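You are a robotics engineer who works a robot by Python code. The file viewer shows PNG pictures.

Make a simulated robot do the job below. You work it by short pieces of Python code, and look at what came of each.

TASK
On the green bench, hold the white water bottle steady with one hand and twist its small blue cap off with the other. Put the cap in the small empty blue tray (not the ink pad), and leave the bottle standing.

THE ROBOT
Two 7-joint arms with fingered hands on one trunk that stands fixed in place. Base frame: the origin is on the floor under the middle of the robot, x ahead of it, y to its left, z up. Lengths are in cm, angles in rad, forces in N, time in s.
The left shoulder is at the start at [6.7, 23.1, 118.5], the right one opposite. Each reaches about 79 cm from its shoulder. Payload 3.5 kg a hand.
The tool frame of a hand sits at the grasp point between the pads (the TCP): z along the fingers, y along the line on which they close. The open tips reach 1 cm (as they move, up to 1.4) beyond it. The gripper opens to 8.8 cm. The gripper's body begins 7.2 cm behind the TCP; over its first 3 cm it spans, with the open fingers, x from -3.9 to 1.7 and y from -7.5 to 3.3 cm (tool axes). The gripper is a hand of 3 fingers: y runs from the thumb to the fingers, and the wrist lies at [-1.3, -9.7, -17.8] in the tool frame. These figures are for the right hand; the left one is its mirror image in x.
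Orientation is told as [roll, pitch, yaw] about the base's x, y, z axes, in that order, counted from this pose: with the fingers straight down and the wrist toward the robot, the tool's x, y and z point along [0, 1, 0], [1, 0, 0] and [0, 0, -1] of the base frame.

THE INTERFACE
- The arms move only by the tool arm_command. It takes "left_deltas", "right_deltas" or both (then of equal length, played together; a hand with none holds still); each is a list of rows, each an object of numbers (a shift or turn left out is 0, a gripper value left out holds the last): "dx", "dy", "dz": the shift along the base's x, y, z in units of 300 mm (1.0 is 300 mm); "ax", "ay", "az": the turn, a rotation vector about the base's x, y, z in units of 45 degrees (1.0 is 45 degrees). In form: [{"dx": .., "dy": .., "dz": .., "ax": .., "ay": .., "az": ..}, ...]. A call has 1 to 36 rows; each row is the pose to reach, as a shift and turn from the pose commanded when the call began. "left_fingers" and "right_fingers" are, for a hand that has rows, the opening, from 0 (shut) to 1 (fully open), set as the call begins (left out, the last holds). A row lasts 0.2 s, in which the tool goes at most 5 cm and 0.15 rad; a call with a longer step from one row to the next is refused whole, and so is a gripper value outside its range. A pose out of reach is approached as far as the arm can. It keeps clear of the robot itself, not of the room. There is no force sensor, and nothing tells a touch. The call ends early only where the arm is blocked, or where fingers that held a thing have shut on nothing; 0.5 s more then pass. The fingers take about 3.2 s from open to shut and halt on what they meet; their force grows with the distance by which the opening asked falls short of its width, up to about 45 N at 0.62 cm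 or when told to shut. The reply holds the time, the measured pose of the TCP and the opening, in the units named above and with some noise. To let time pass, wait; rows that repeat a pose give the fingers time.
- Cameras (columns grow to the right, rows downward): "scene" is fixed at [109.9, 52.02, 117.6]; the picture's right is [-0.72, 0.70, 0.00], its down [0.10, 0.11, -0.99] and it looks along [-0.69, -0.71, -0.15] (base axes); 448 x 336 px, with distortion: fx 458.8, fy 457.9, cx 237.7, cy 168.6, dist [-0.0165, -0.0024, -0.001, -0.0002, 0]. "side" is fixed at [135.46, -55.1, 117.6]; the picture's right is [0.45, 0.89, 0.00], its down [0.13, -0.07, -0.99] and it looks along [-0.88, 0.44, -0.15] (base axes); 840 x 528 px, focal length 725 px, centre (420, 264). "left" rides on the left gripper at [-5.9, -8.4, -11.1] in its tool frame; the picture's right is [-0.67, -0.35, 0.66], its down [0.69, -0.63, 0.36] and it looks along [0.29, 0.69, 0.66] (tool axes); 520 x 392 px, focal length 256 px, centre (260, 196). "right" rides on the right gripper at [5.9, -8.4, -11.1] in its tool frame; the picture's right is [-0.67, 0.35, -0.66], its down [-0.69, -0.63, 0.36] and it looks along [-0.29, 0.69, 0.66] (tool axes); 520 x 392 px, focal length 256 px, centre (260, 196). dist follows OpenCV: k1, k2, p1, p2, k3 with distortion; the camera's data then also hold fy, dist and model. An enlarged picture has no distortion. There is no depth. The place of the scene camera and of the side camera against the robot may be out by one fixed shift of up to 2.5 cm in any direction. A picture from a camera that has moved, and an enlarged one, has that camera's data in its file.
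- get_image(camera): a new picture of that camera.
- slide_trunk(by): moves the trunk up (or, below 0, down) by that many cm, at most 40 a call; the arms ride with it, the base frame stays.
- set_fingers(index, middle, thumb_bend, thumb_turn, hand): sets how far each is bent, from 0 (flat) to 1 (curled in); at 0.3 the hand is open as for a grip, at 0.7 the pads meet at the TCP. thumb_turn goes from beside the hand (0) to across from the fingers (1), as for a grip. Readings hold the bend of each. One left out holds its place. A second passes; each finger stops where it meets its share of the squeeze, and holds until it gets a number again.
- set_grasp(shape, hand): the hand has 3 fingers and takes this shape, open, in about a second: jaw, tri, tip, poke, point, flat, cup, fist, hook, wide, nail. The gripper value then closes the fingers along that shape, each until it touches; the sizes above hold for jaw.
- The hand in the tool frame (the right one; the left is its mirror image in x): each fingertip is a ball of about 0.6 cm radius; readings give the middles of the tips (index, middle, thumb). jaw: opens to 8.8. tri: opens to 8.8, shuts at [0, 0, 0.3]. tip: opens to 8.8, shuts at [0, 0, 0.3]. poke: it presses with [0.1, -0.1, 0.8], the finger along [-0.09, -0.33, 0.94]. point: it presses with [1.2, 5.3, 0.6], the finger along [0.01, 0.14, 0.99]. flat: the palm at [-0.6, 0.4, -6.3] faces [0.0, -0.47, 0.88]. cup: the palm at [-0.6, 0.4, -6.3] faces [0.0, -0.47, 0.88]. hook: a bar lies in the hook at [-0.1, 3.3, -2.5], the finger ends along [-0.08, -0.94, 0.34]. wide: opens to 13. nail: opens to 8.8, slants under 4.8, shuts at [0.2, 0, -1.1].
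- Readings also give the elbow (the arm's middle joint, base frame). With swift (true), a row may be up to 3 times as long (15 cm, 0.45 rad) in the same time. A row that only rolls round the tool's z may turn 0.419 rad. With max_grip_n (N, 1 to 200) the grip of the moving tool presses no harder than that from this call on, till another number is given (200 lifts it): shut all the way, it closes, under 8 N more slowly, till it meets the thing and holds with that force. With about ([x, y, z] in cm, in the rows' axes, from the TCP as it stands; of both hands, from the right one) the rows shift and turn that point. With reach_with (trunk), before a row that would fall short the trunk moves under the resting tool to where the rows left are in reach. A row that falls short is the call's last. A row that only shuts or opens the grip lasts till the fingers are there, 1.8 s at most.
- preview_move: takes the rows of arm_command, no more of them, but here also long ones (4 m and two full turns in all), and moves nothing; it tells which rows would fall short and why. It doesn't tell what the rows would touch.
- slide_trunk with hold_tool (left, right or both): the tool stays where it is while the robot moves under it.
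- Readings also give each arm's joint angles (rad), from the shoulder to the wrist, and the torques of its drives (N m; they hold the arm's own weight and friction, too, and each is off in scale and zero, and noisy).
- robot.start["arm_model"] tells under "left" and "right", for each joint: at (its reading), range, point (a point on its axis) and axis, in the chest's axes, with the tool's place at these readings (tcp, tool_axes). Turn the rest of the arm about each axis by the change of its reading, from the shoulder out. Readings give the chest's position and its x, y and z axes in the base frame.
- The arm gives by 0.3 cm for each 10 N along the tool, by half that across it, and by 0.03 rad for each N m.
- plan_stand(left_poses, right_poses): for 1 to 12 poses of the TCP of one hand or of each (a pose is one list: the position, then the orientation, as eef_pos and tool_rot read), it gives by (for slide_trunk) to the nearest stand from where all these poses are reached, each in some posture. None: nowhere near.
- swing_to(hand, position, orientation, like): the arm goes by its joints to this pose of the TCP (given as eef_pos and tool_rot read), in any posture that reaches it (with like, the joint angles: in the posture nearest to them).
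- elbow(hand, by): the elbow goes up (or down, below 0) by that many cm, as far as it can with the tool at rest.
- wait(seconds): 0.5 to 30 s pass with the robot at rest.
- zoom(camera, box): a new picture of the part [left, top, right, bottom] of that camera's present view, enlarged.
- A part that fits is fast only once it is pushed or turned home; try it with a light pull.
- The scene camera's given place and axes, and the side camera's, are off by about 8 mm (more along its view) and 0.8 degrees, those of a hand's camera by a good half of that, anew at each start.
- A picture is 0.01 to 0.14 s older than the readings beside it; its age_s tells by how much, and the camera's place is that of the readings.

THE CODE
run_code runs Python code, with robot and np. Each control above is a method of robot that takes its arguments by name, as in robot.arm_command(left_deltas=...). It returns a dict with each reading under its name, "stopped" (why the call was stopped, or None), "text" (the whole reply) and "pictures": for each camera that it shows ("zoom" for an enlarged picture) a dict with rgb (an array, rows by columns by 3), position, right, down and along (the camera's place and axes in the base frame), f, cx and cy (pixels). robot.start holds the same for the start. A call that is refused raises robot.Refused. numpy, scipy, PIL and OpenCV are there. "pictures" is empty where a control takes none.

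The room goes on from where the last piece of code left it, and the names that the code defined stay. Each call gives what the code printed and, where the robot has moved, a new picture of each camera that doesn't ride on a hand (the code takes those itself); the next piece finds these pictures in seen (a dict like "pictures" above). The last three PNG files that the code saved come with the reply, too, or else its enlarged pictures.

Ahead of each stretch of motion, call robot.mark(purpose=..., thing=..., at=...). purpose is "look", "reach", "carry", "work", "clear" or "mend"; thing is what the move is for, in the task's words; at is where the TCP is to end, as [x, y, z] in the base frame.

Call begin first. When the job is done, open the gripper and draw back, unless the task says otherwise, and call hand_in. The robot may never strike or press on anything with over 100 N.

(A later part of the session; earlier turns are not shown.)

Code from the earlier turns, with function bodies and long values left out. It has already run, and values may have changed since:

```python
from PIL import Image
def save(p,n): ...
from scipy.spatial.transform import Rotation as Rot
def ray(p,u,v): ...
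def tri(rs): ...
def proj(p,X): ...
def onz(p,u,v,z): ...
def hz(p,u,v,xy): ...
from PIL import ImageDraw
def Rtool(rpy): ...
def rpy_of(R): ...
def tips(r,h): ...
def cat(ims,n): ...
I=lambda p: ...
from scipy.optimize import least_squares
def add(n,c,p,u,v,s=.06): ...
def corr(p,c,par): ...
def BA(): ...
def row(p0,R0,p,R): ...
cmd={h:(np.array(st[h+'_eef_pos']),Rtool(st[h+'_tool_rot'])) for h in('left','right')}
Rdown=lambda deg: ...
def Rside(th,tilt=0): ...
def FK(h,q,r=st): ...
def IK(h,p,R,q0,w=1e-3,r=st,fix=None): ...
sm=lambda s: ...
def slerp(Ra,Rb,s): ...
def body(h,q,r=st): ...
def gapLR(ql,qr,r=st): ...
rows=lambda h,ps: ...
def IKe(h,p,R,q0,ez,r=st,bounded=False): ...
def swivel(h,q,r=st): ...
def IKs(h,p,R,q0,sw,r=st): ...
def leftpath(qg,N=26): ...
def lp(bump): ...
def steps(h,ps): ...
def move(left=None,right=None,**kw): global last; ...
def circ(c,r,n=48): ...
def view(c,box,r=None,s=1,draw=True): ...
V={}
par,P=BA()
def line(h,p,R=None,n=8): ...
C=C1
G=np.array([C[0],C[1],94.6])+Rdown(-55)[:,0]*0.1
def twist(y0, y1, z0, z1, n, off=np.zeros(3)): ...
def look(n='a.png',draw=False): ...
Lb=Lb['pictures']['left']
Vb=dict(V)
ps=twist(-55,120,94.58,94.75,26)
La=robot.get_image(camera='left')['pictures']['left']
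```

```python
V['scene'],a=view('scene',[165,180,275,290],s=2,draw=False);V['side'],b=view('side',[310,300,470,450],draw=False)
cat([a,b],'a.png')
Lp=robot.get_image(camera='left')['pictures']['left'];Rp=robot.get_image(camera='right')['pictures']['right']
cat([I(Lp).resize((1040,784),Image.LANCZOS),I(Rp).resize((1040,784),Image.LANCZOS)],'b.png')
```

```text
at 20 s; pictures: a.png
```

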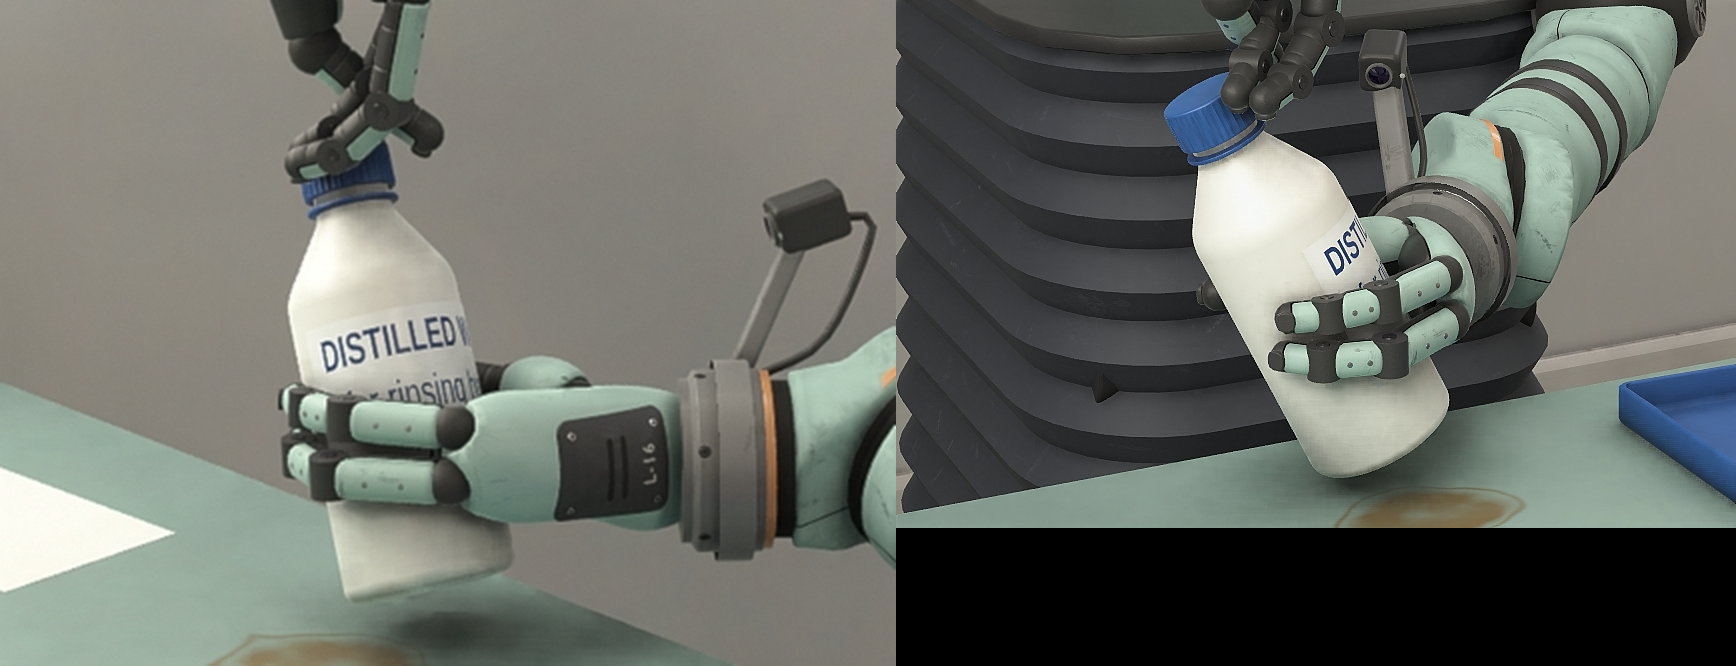

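View /workdir/runs/start0/b.png

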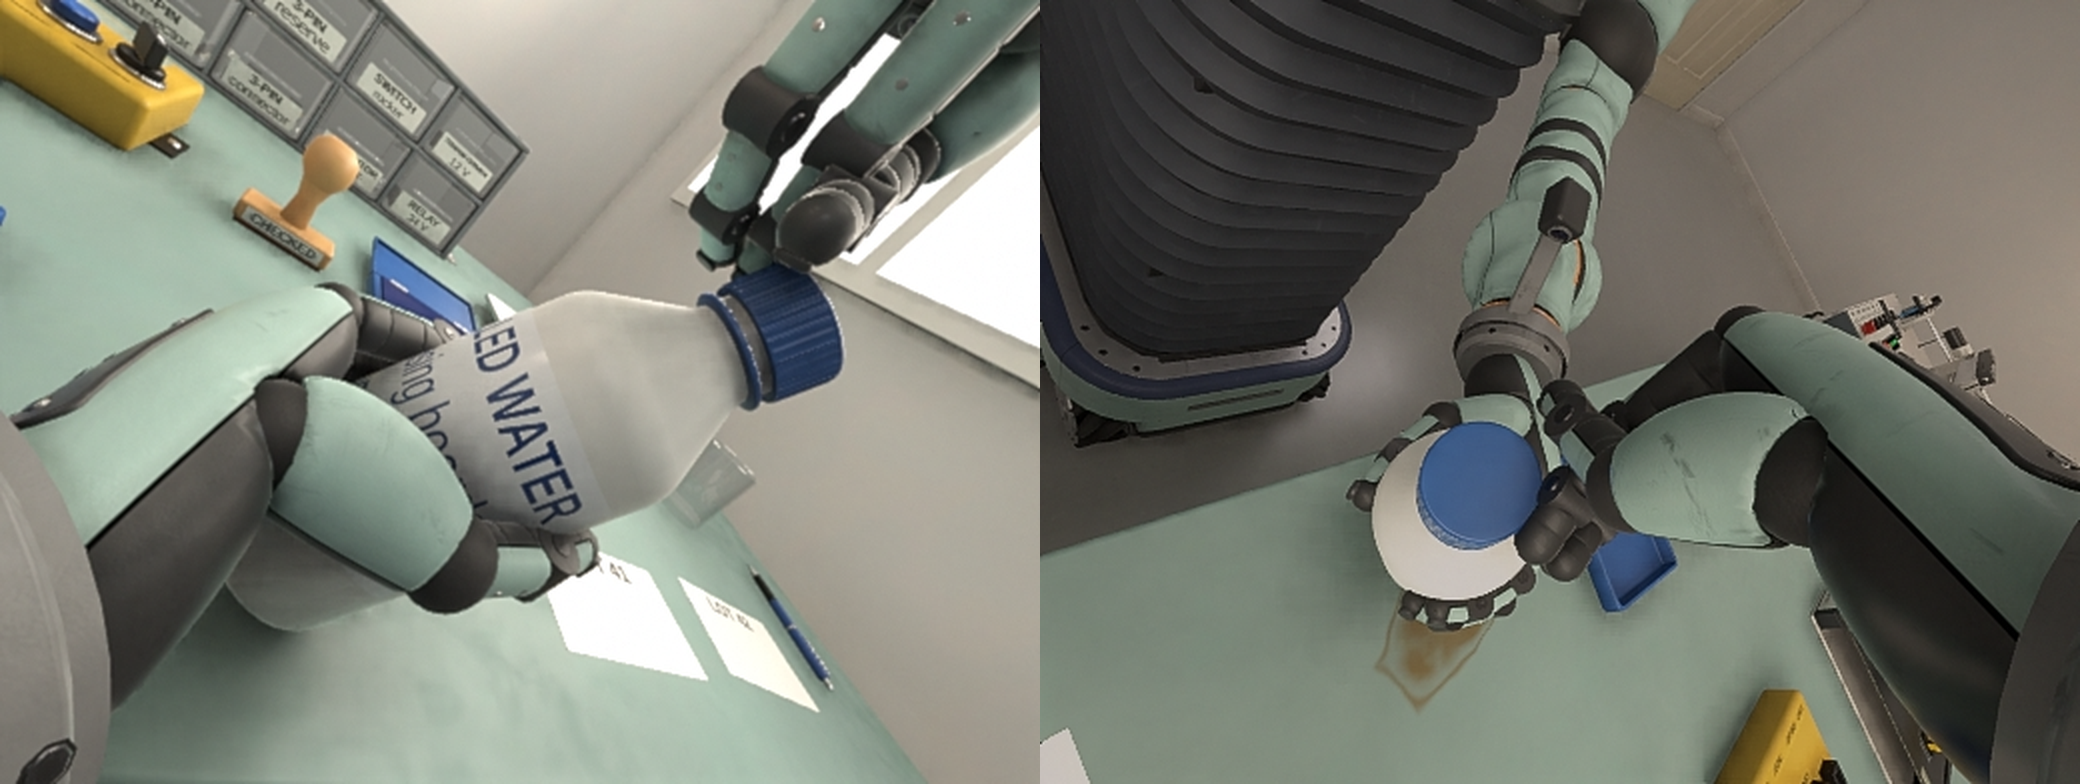

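View /workdir/runs/start0/h_1.png

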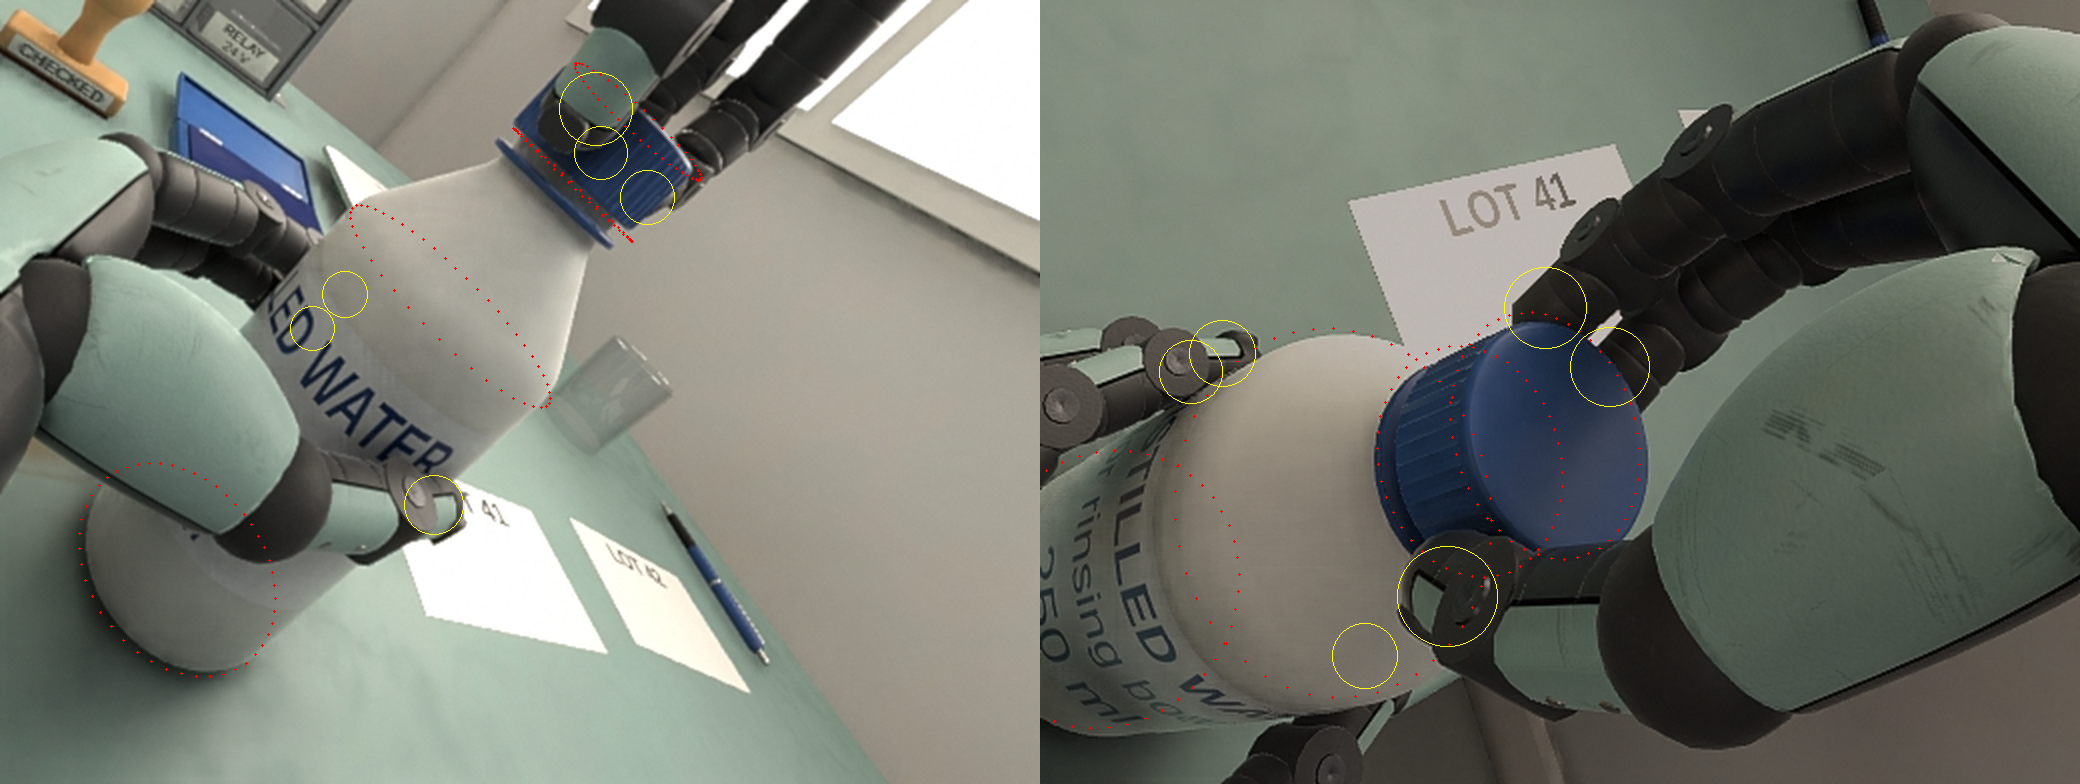

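```python
q={c:corr(V[c],c,par) for c in('scene','side')};q['left']=corr(Lp,'left',par);q['right']=corr(Rp,'right',par)
top,res=tri([ray(q['side'],1207-896,94),ray(q['right'],(1481-1040)/2,480/2)]);print(top,res)
# body silhouette points (cylinder part)
sil=[('scene',290/2,325/2),('scene',297/2,375/2),('scene',333/2,540/2),('scene',342/2,585/2),('scene',459/2,295/2),('scene',472/2,355/2),('scene',511/2,540/2),
     ('side',1198-896,255),('side',1240-896,335),('side',1305-896,457),('side',1345-896,197),('side',1441-896,380),
     ('left',570/2,294/2),('left',490/2,323/2),('left',650/2,495/2),('left',590/2,526/2)]
def fitaxis(sil,q,top,a0):
    def f(x):
        t=x[:3];a=np.r_[x[3:5],1];a/=np.linalg.norm(a);r=list((t-top)/2)
        for c,u,v in sil:
            o,d=ray(q[c],u,v);n=np.cross(d,a);r.append(abs((t-o)@n)/np.linalg.norm(n)-2.88)
        return r
    s=least_squares(f,np.r_[top,a0]);a=np.r_[s.x[3:5],1];a/=np.linalg.norm(a);print(s.fun);return s.x[:3],a
T,A=fitaxis(sil,q,top,[-.1,-.5]);print(T,A,np.degrees(np.arccos(A[2])),'base',T-A*15.1)
pL=np.array(last['left_eef_pos']);RLm=Rtool(last['left_tool_rot'])
print('tool axis',RLm.T@A,'axis at tcp height',RLm.T@(T+A*(pL[2]-T[2])/A[2]-pL))
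p1,a=view('left',[335,120,440,215],s=2,draw=False);p2,b=view('side',[335,310,395,355],draw=False)
cat([a,b],'a.png')
```

```text
[ 50.89 -20.81  95.3 ] [array([-0.  , -0.02, -0.02]), array([0.  , 0.02, 0.02])]
[ 0.1   0.02  0.02 -0.05  0.06 -0.    0.01  0.1   0.09  0.03  0.13  0.11  0.05 -0.14  0.03 -0.03  0.13 -0.24 -0.07]
[ 51.08 -20.76  95.34] [-0.1  -0.41  0.91] 24.741713004284694 base [ 52.55 -14.62  81.63]
tool axis [-0.91 -0.15  0.38] axis at tcp height [ 0.01 -0.   -2.2 ]
at 20 s; pictures: a.png
```

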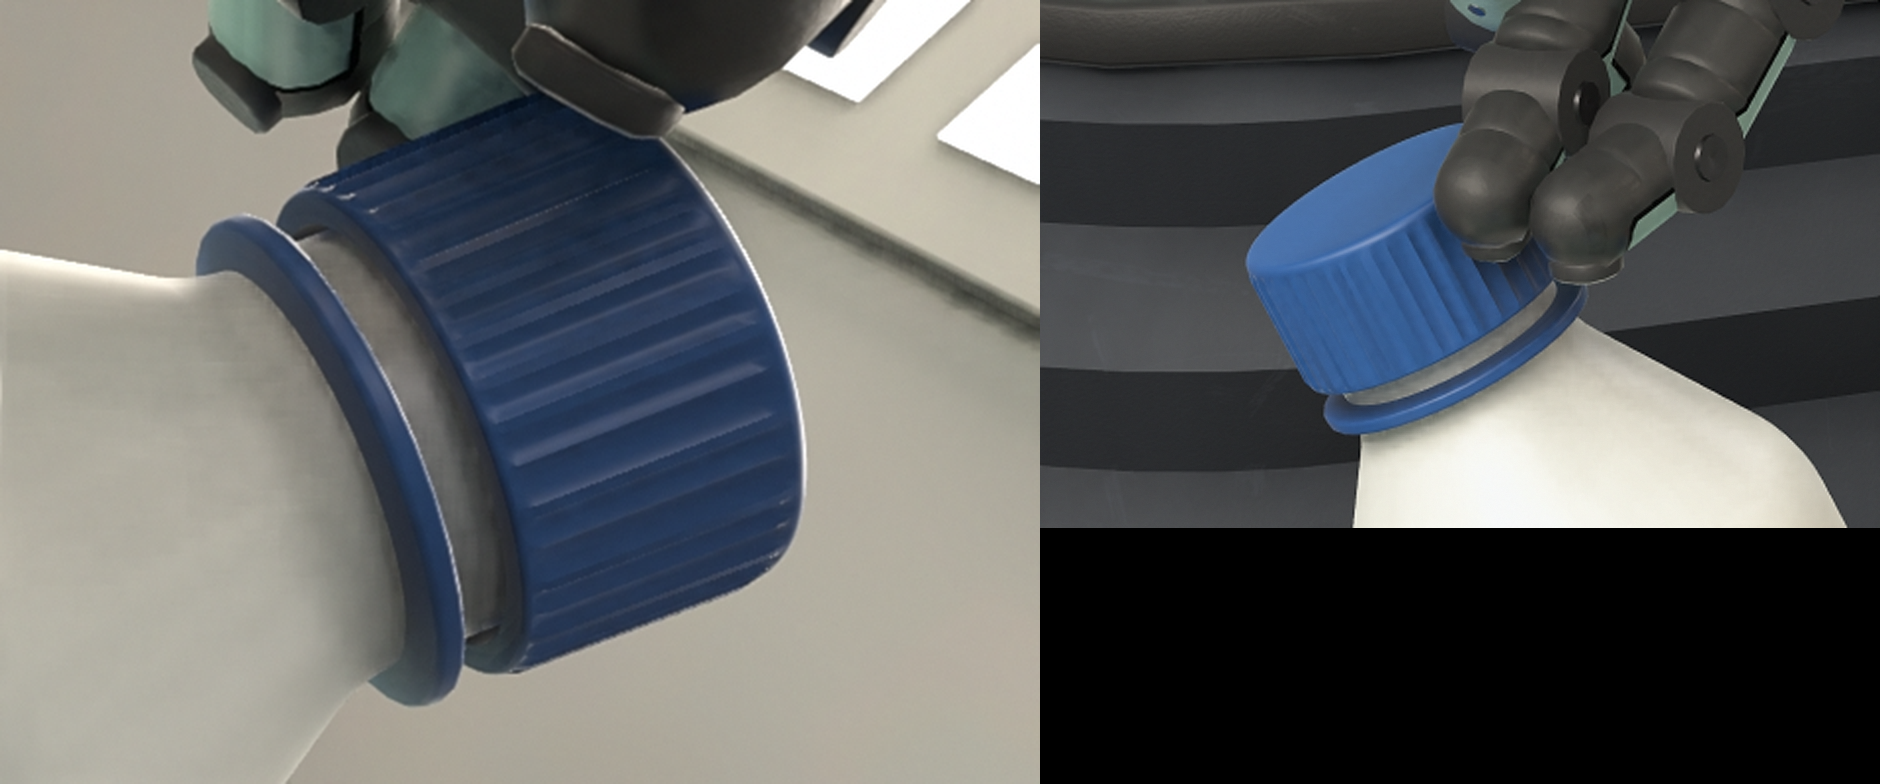

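```python
pm1=p1
a=cmd['right'][0]
robot.mark(purpose='mend',thing='small blue cap',at=[float(v) for v in a+[.6,.6,4.5]])
move(right=line('right',a+[.6,.6,4.5],n=7))
V['scene'],a=view('scene',[165,180,275,290],s=2,draw=False);V['side'],b=view('side',[310,300,470,450],draw=False)
cat([a,b],'a.png')
Lp=robot.get_image(camera='left')['pictures']['left'];Rp=robot.get_image(camera='right')['pictures']['right']
I(Lp).resize((1040,784),Image.LANCZOS).save('b.png');I(Rp).resize((1040,784),Image.LANCZOS).save('c.png')
```

```text
time_s: 22.6
left_eef_pos: [52.37, -19.28, 87.11]
left_tool_rot: [-1.572, 0.0, 0.175]
left_finger_gap: 3.23
left_shape: jaw
left_bend: [0.56, 0.62, 0.55, 0.99]
left_fingertips: [[-0.15, 2.32, 0.15], [0.83, 1.69, 0.05], [-0.32, -2.06, 0.16]]
left_joint angles: [0.552, -0.161, -0.585, 1.145, -2.672, -0.026, -1.918]
left_joint torques: [11.1, -5.19, 0.79, 6.53, -0.08, -0.9, 0.01]
left_elbow: [18.45, 16.08, 89.5]
right_eef_pos: [52.86, -18.48, 99.38]
right_tool_rot: [-0.003, -0.005, 2.094]
right_finger_gap: 0.24
right_shape: jaw
right_bend: [0.71, 0.72, 0.65, 0.95]
right_fingertips: [[0.19, -0.01, 0.31], [-0.86, 0.13, 0.25], [1.08, 0.32, -0.62]]
right_joint angles: [1.454, 0.941, -1.152, 1.218, 2.796, -1.89, -0.915]
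right_joint torques: [16.74, 7.05, 5.96, 0.26, 0.28, 0.3, 0.02]
right_elbow: [32.89, -39.39, 116.97]
right joints allow a turn about the tool's z of: [3.84, -0.175]
trunk travel left (down, up): [-23.6, 21.8]
chest position: [1.24, -0.12, 116.08]
chest axes: [[0.9916, 0.0002, -0.1295], [0.0, 1.0, 0.0013], [0.1295, -0.0013, 0.9916]]
STOPPED None
at 23 s; pictures: scene, side, a.png, b.png, c.png
```

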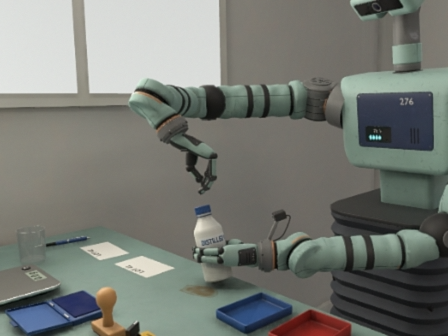

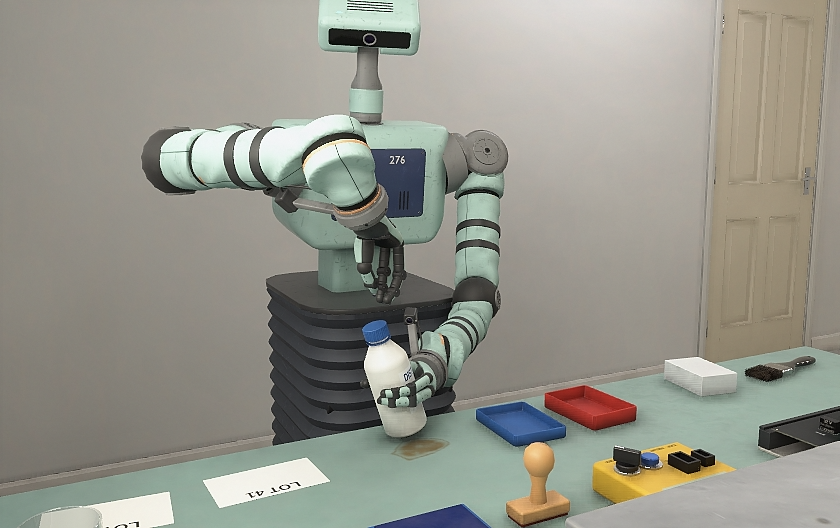

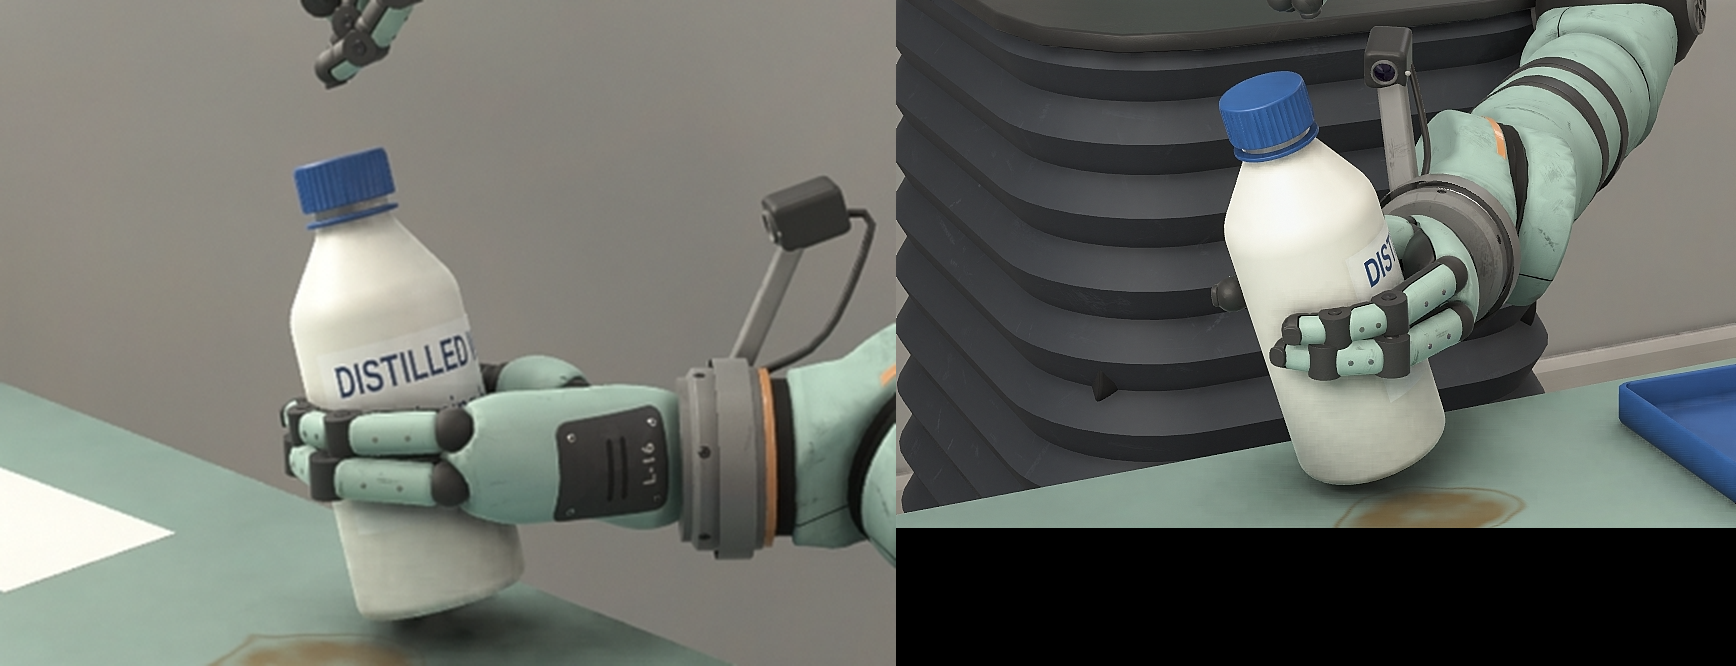

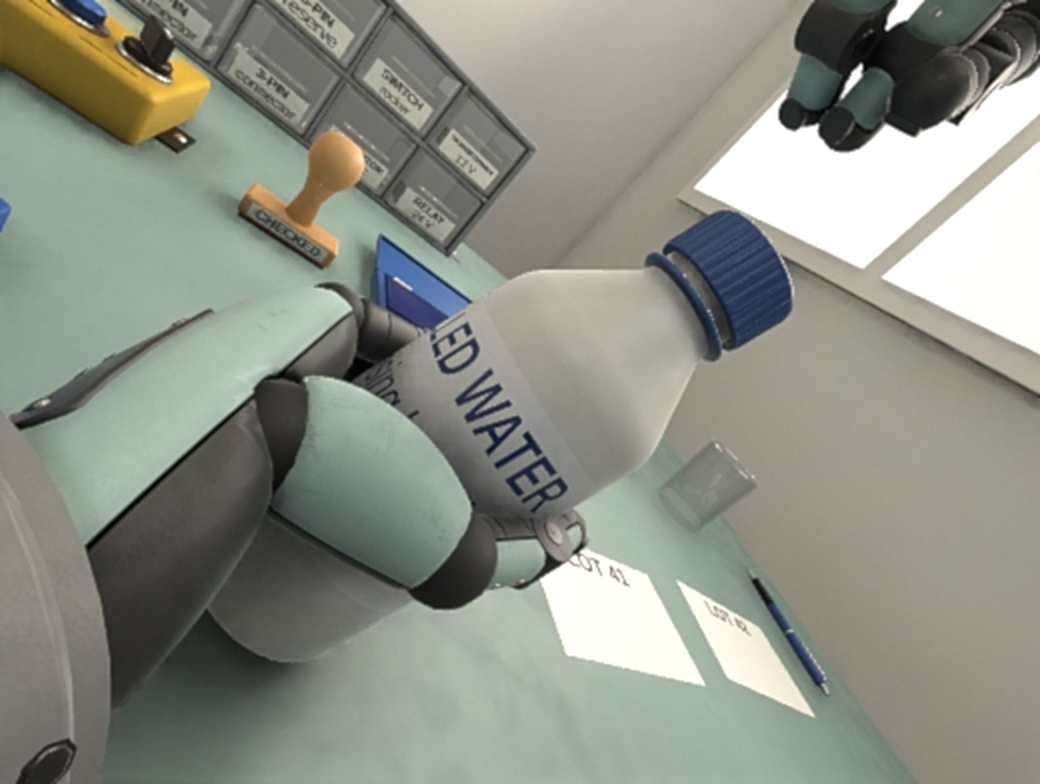

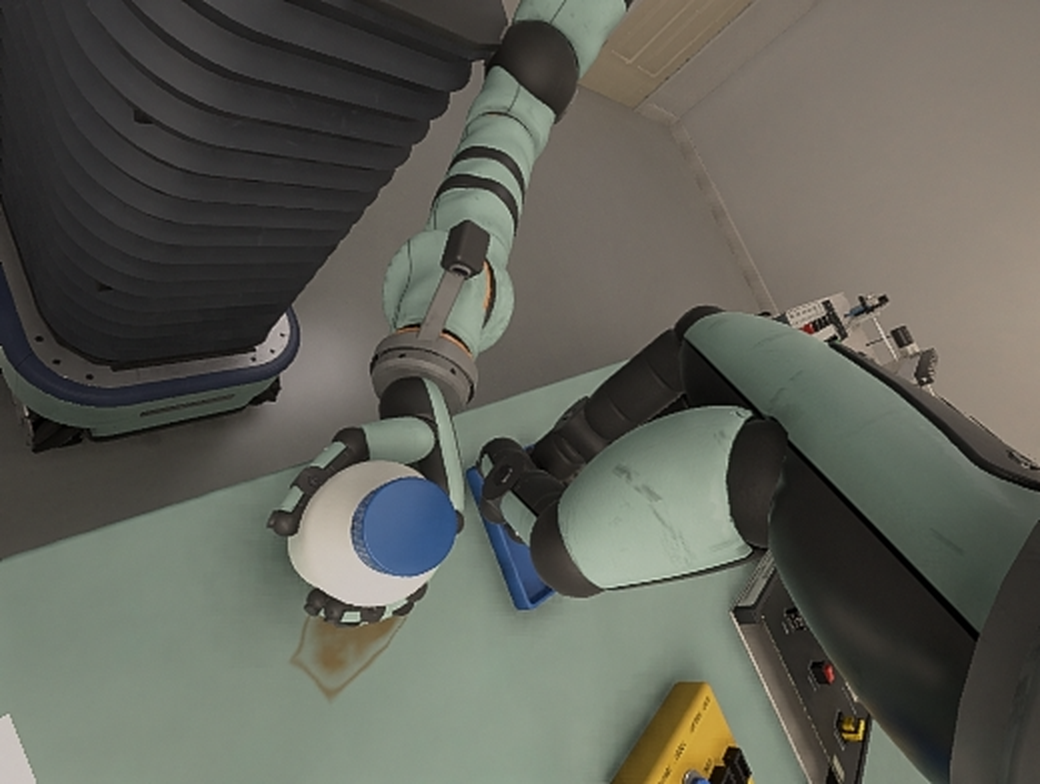

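```python
q={c:corr(V[c],c,par) for c in('scene','side')};q['left']=corr(Lp,'left',par);q['right']=corr(Rp,'right',par)
top,res=tri([ray(q['side'],1260-896,90),ray(q['right'],410/2,526/2),ray(q['scene'],339/2,157/2)]);print(top,res)
sil=[('scene',293/2,340/2),('scene',304/2,390/2),('scene',341/2,540/2),('scene',355/2,600/2),('scene',466/2,305/2),('scene',480/2,360/2),('scene',521/2,545/2),
     ('side',1227-896,245),('side',1248-896,315),('side',1295-896,460),('side',1382-896,200),('side',1436-896,385),
     ('left',500/2,283/2),('left',450/2,319/2),('left',630/2,477/2),('left',580/2,506/2),('left',380/2,621/2)]
T,A=fitaxis(sil,q,top,[0,-.3]);print(T,A,np.degrees(np.arccos(A[2])),'base',T-A*15.1)
pL=np.array(last['left_eef_pos']);RLm=Rtool(last['left_tool_rot'])
print('tool axis',RLm.T@A,'axis at tcp height',RLm.T@(T+A*(pL[2]-T[2])/A[2]-pL))
def drawb(p,c,T,A,s=2,hs=((0.03,1.55),(1.58,1.6),(2.02,1.6),(5.05,2.9),(14.8,2.9))):
    q=corr(p,c,par);im=I(p).resize((p['rgb'].shape[1]*s,p['rgb'].shape[0]*s),Image.LANCZOS);d=ImageDraw.Draw(im)
    e1=np.cross(A,[1,0,0]);e1/=np.linalg.norm(e1);e2=np.cross(A,e1);t=np.linspace(0,2*np.pi,60)[:,None]
    for h,rad in hs:
        for u,v in proj(q,T-A*h+rad*(np.cos(t)*e1+np.sin(t)*e2))*s:d.ellipse([u-1,v-1,u+1,v+1],fill='red')
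    return im
cat([drawb(V['scene'],'scene',T,A),drawb(V['side'],'side',T,A,1)],'a.png')
p3,a=view('scene',[175,195,231,237],s=2,draw=False);p4,b=view('side',[335,312,415,362],draw=False);cat([a,b],'b.png')
```

```text
[ 52.45 -19.25  95.63] [array([0.03, 0.08, 0.01]), array([-0.12, -0.  , -0.01]), array([ 0.09, -0.07, -0.  ])]
[-0.05  0.06  0.02  0.06  0.08  0.01  0.01  0.09  0.13  0.03  0.1   0.14  0.1   0.06  0.04  0.13  0.07  0.05  0.03 -0.1 ]
[ 52.34 -19.13  95.67] [ 0.03 -0.29  0.96] 16.834773641215946 base [ 51.93 -14.78  81.22]
tool axis [-0.96 -0.02  0.29] axis at tcp height [-0.    0.21 -2.73]
at 23 s; pictures: a.png, b.png
```

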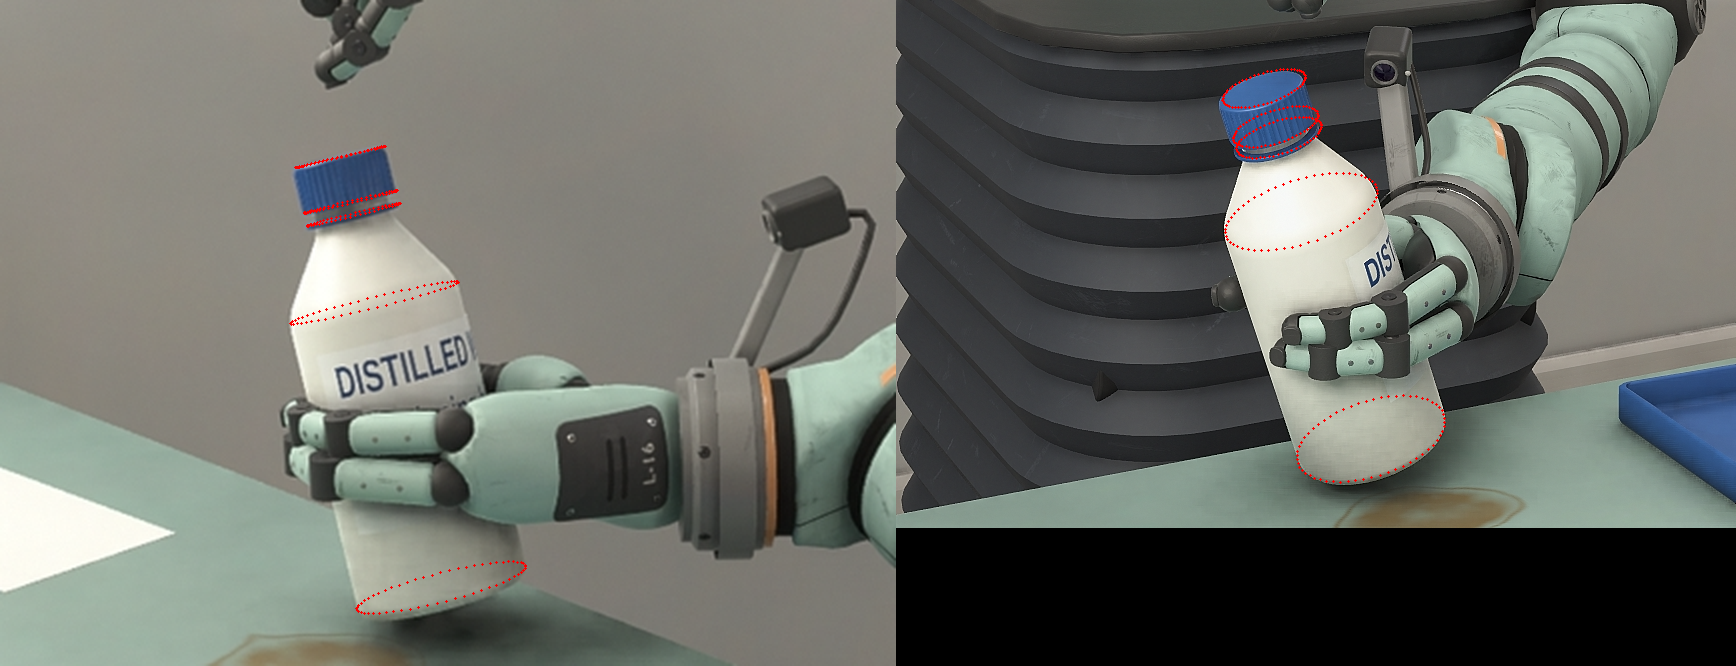

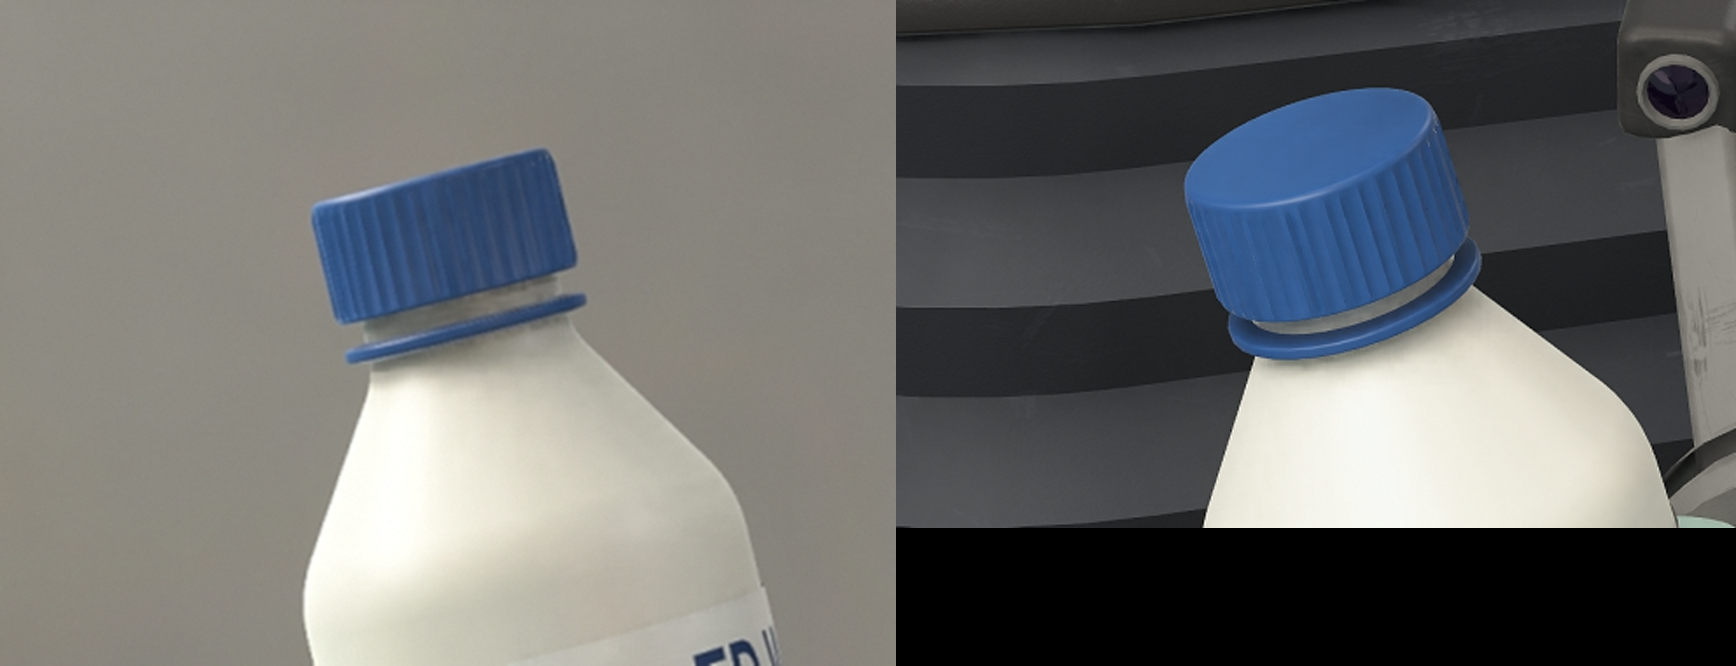

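```python
pw,a=view('scene',[185,200,365,320],s=3,draw=False);qq=corr(pw,'scene',par);d=ImageDraw.Draw(a)
W=np.array([1.3,-9.7,-17.8]);ax7=np.array([0,.602,.799]);t=np.linspace(0,2*np.pi,40)[:,None]
def ring(s,r):return W+s*ax7+r*(np.cos(t)*np.array([1,0,0])+np.sin(t)*np.cross(ax7,[1,0,0]))
rings=[(0,4.3),(4,3.3),(8,3.3),(10,3.3),(13,2.3)]
for s,r in rings:
    for u,v in proj(qq,pL+ring(s,r)@RLm.T)*3:d.ellipse([u-1.5,v-1.5,u+1.5,v+1.5],fill='red')
for y in np.arange(-25,20,1.):
    u,v=proj(qq,[47.25,y,80.02])*3;d.ellipse([u-1.5,v-1.5,u+1.5,v+1.5],fill='yellow')
a.save('a.png')
base=T-A*15.1
rv=np.cross(A,[0,0,1]);rv=rv/np.linalg.norm(rv)*np.arccos(A[2])
for fr in(.5,.7,.85,1):
  for yaw in(0,10,20):
    for bx in(52.2,51.2):
        D=Rot.from_euler('z',yaw,degrees=True).as_matrix()@Rot.from_rotvec(rv*fr).as_matrix()
        nb=np.array([bx,-19,80.02+2.65*np.sin(np.linalg.norm(rv)*(1-fr))]);p=nb+D@(pL-base);R=D@RLm
        X=p+np.vstack([ring(*k) for k in rings])@R.T
        dx=47.25-X[:,0];dz=X[:,2]-80.02
        cl=np.where((dx>0)&(dz>0),np.hypot(dx,dz),np.maximum(dx,dz))
        print(fr,yaw,bx,p,round(cl.min(),2))
```

```text
0.5 0 52.2 [ 52.55 -22.59  86.9 ] 0.92
0.5 0 51.2 [ 51.55 -22.59  86.9 ] 1.02
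0.5 10 52.2 [ 53.17 -22.48  86.9 ] 1.0
0.5 10 51.2 [ 52.17 -22.48  86.9 ] 1.44
0.5 20 52.2 [ 53.76 -22.26  86.9 ] 1.31
0.5 20 51.2 [ 52.76 -22.26  86.9 ] 2.03
0.7 0 52.2 [ 52.52 -22.21  86.94] 0.44
0.7 0 51.2 [ 51.52 -22.21  86.94] 0.55
0.7 10 52.2 [ 53.07 -22.1   86.94] 0.51
0.7 10 51.2 [ 52.07 -22.1   86.94] 1.07
0.7 20 52.2 [ 53.6  -21.91  86.94] 0.93
0.7 20 51.2 [ 52.6  -21.91  86.94] 1.75
0.85 0 52.2 [ 52.49 -21.91  86.96] 0.09
0.85 0 51.2 [ 51.49 -21.91  86.96] 0.25
0.85 10 52.2 [ 52.99 -21.82  86.96] 0.18
0.85 10 51.2 [ 51.99 -21.82  86.96] 0.79
0.85 20 52.2 [ 53.47 -21.64  86.96] 0.7
0.85 20 51.2 [ 52.47 -21.64  86.96] 1.59
1 0 52.2 [ 52.46 -21.61  86.97] -0.27
1 0 51.2 [ 51.46 -21.61  86.97] -0.08
1 10 52.2 [ 52.91 -21.52  86.97] -0.12
1 10 51.2 [ 51.91 -21.52  86.97] 0.55
1 20 52.2 [ 53.34 -21.36  86.97] 0.52
1 20 51.2 [ 52.34 -21.36  86.97] 1.36
at 23 s; pictures: a.png
```

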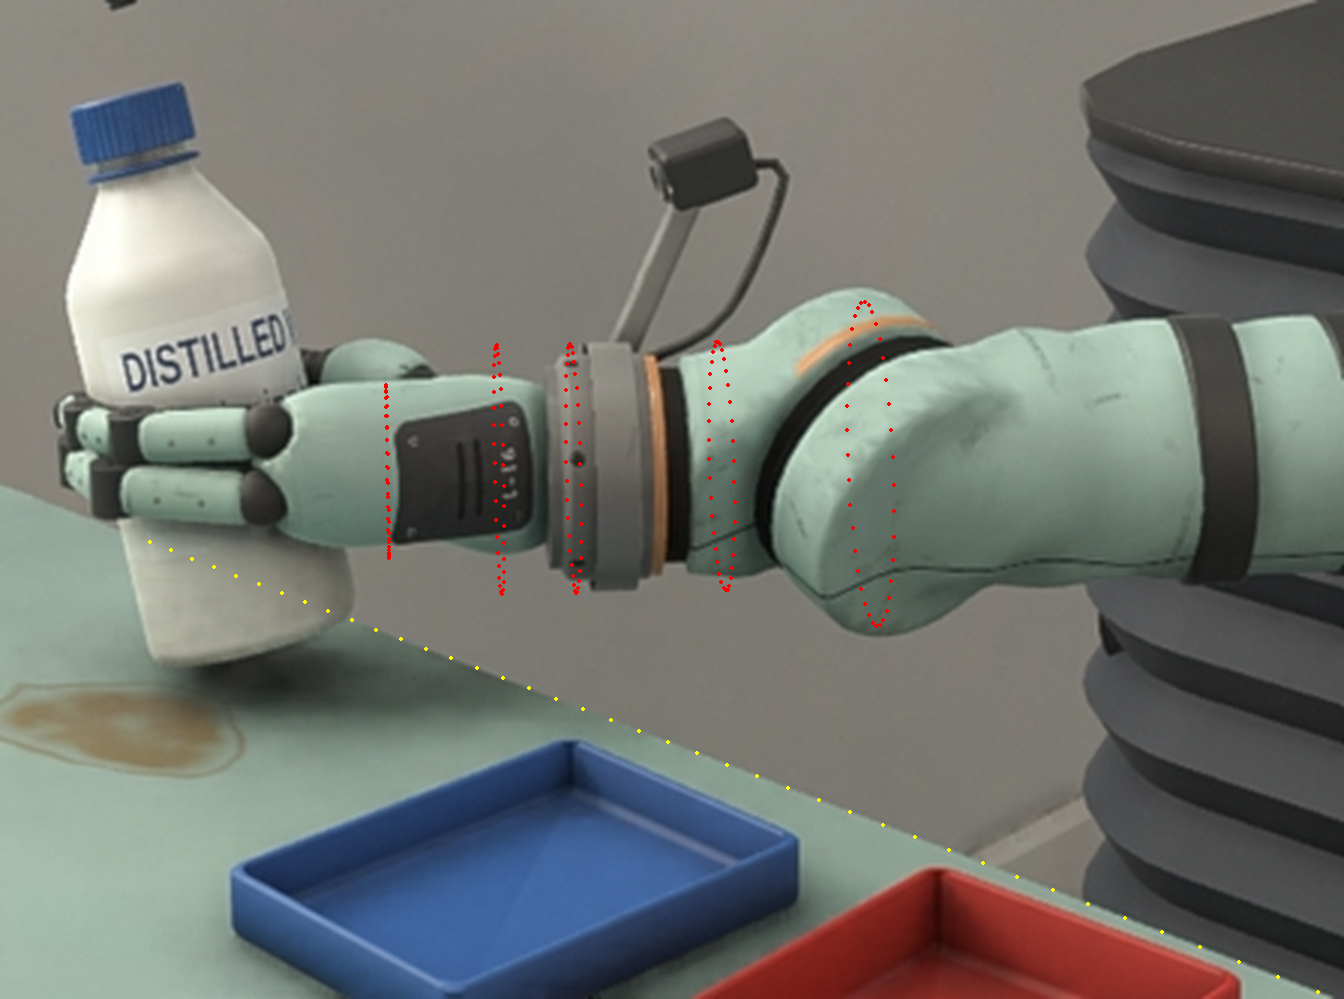

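```python
rings=[(-1,4.6),(1,4.5),(4,3.1),(6.3,3.25),(7.5,3.25),(8.4,2.9),(10,2.3),(13,2.3),(15,2.3)]
def clear(p,R):
    X=p+np.vstack([ring(*k) for k in rings])@R.T
    dx=47.25-X[:,0];dz=X[:,2]-80.02
    return np.where((dx>0)&(dz>0),np.hypot(dx,dz),np.maximum(dx,dz)).min()
for fr in(.85,1):
  for yaw in(0,5,10):
    for bx in(52.0,51.3):
        D=Rot.from_euler('z',yaw,degrees=True).as_matrix()@Rot.from_rotvec(rv*fr).as_matrix()
        nb=np.array([bx,-18,80.02+2.65*np.sin(np.linalg.norm(rv)*(1-fr))]);p=nb+D@(pL-base);R=D@RLm
        print(fr,yaw,bx,p,round(clear(p,R),2),IK('left',p,R,np.array(last['left_joint angles']),w=.02,r=last),robot.preview_move(left_deltas=rows('left',line('left',p,R,8)))['text'].split('\n')[0])
```

```text
0.85 0 52.0 [ 52.29 -20.91  86.96] 0.5 (array([ 0.69, -0.22, -0.67,  0.77, -2.58, -0.54, -1.48]), np.float64(0.0013047761426827514)) every row is in reach
0.85 0 51.3 [ 51.59 -20.91  86.96] 0.97 (array([ 0.66, -0.21, -0.68,  0.82, -2.58, -0.52, -1.51]), np.float64(0.0011639948700569503)) every row is in reach
0.85 5 52.0 [ 52.54 -20.88  86.96] 0.91 (array([ 0.65, -0.28, -0.58,  0.77, -2.57, -0.55, -1.6 ]), np.float64(0.0011849556591875133)) every row is in reach
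0.85 5 51.3 [ 51.84 -20.88  86.96] 1.34 (array([ 0.62, -0.28, -0.59,  0.81, -2.58, -0.53, -1.63]), np.float64(0.0010482992310912877)) every row is in reach
0.85 10 52.0 [ 52.79 -20.82  86.96] 1.23 (array([ 0.62, -0.35, -0.49,  0.75, -2.57, -0.58, -1.7 ]), np.float64(0.0011678787803305138)) every row is in reach
0.85 10 51.3 [ 52.09 -20.82  86.96] 1.61 (array([ 0.59, -0.35, -0.5 ,  0.79, -2.57, -0.56, -1.73]), np.float64(0.001026548754355108)) every row is in reach
1 0 52.0 [ 52.26 -20.61  86.97] 0.16 (array([ 0.7 , -0.23, -0.67,  0.73, -2.58, -0.61, -1.4 ]), np.float64(0.0015623759567109593)) every row is in reach
1 0 51.3 [ 51.56 -20.61  86.97] 0.68 (array([ 0.67, -0.22, -0.68,  0.77, -2.58, -0.59, -1.43]), np.float64(0.0013862869564849835)) every row is in reach
1 5 52.0 [ 52.49 -20.58  86.97] 0.63 (array([ 0.67, -0.29, -0.58,  0.72, -2.57, -0.62, -1.52]), np.float64(0.0014623393385744155)) every row is in reach
1 5 51.3 [ 51.79 -20.58  86.97] 1.02 (array([ 0.63, -0.28, -0.59,  0.77, -2.57, -0.6 , -1.55]), np.float64(0.0012896209537480204)) every row is in reach
1 10 52.0 [ 52.71 -20.52  86.97] 0.89 (array([ 0.64, -0.35, -0.5 ,  0.7 , -2.55, -0.66, -1.63]), np.float64(0.0014756136924137598)) every row is in reach
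1 10 51.3 [ 52.01 -20.52  86.97] 1.32 (array([ 0.61, -0.35, -0.51,  0.75, -2.56, -0.64, -1.65]), np.float64(0.001291194771675471)) every row is in reach
at 23 s; pictures: scene, side
```

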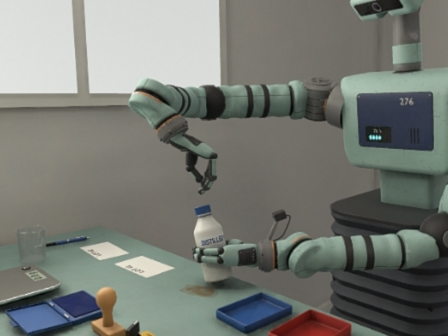

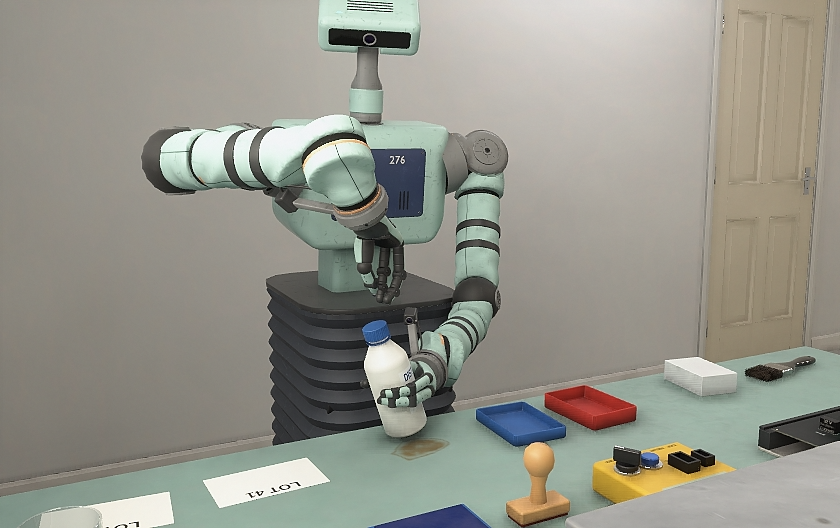

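```python
N=24
nb=np.array([51.3,-18.3,80.05]);pl=[];pr=[]
c0,Rc0=cmd['left']
for i in range(1,N+1):
    s=sm(i/(N*.75));s2=sm((i/N-.55)/.45)
    D=Rot.from_euler('z',6*s,degrees=True).as_matrix()@Rot.from_rotvec(rv*s).as_matrix()
    b=base+(nb+[0,0,.6]-base)*s-np.array([0,0,.6])*s2
    pl.append((b+D@(pL-base)+(c0-pL),D@Rc0))
w=np.ones(N);w[0]=w[-1]=.35;w[1]=w[-2]=.7;ss=np.cumsum(w)/w.sum()
a=cmd['right'][0];PR=np.array([51.3,-18.3,99.2])
pr=[(a+(PR-a)*s,Rdown(120-165*s)) for s in ss]
print(steps('left',pl),steps('right',pr),min(clear(*k) for k in pl))
tx=robot.preview_move(left_deltas=rows('left',pl),right_deltas=rows('right',pr))['text'];print(tx)
if tx.startswith('every'):
    robot.mark(purpose='mend',thing='white water bottle',at=[float(v) for v in pl[-1][0]])
    move(pl,pr,right_fingers=0.58)
    V['scene'],a=view('scene',[165,180,275,290],s=2,draw=False);V['side'],b=view('side',[310,300,470,455],draw=False)
    Lp=robot.get_image(camera='left')['pictures']['left'];Rp=robot.get_image(camera='right')['pictures']['right']
    T=np.array([51.3,-18.3,95.12]);A=np.array([0,0,1.])
    cat([drawb(V['scene'],'scene',T,A),drawb(V['side'],'side',T,A,1)],'a.png');drawb(Lp,'left',T,A).save('b.png');drawb(Rp,'right',T,A).save('c.png')
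```

```text
(np.float64(0.145131740603607), 0.025886777212192565) (np.float64(0.0733766127701035), 0.13030738759233704) 0.9517036653384876
every row is in reach
left fingertips at the last pose, as now bent (base frame): [[54.0, -20.3, 87.1], [53.5, -20.7, 86.2], [49.8, -21.4, 87.4]]
right fingertips at the last pose, as now bent (base frame): [[51.3, -18.1, 99.0], [50.6, -18.9, 99.0], [52.3, -17.7, 99.9]]
time_s: 27.8
left_eef_pos: [51.85, -20.74, 86.95]
left_tool_rot: [-1.858, 0.021, 0.278]
left_finger_gap: 3.23
left_shape: jaw
left_bend: [0.57, 0.61, 0.55, 0.99]
left_fingertips: [[-0.73, 2.19, 0.12], [0.88, 1.74, 0.12], [-0.27, -2.03, 0.0]]
left_joint angles: [0.803, -0.127, -1.08, 0.808, -1.667, -0.813, -1.84]
left_joint torques: [11.54, -3.64, 2.57, 5.01, -0.52, -0.7, -0.04]
left_elbow: [23.54, 14.83, 92.44]
right_eef_pos: [51.25, -18.2, 99.35]
right_tool_rot: [-0.003, -0.003, -0.789]
right_finger_gap: 5.98
right_shape: jaw
right_bend: [0.39, 0.47, 0.46, 0.99]
right_fingertips: [[0.02, 3.68, 0.53], [-1.02, 3.02, 0.25], [0.08, -3.36, 0.27]]
right_joint angles: [1.876, 0.979, -1.698, 1.948, 1.838, -1.909, 2.78]
right_joint torques: [15.09, 3.47, 5.33, -1.47, -0.24, -0.41, 0.02]
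right_elbow: [32.15, -37.36, 126.6]
left joints allow a turn about the tool's z of: [0.175, -0.524]
right joints allow a turn about the tool's z of: [0.873, -3.142]
trunk travel left (down, up): [-23.6, 21.8]
chest position: [1.23, -0.08, 116.07]
chest axes: [[0.9916, 0.0001, -0.1294], [0.0, 1.0, 0.0009], [0.1294, -0.0009, 0.9916]]
STOPPED None
at 28 s; pictures: scene, side, a.png, b.png, c.png
```

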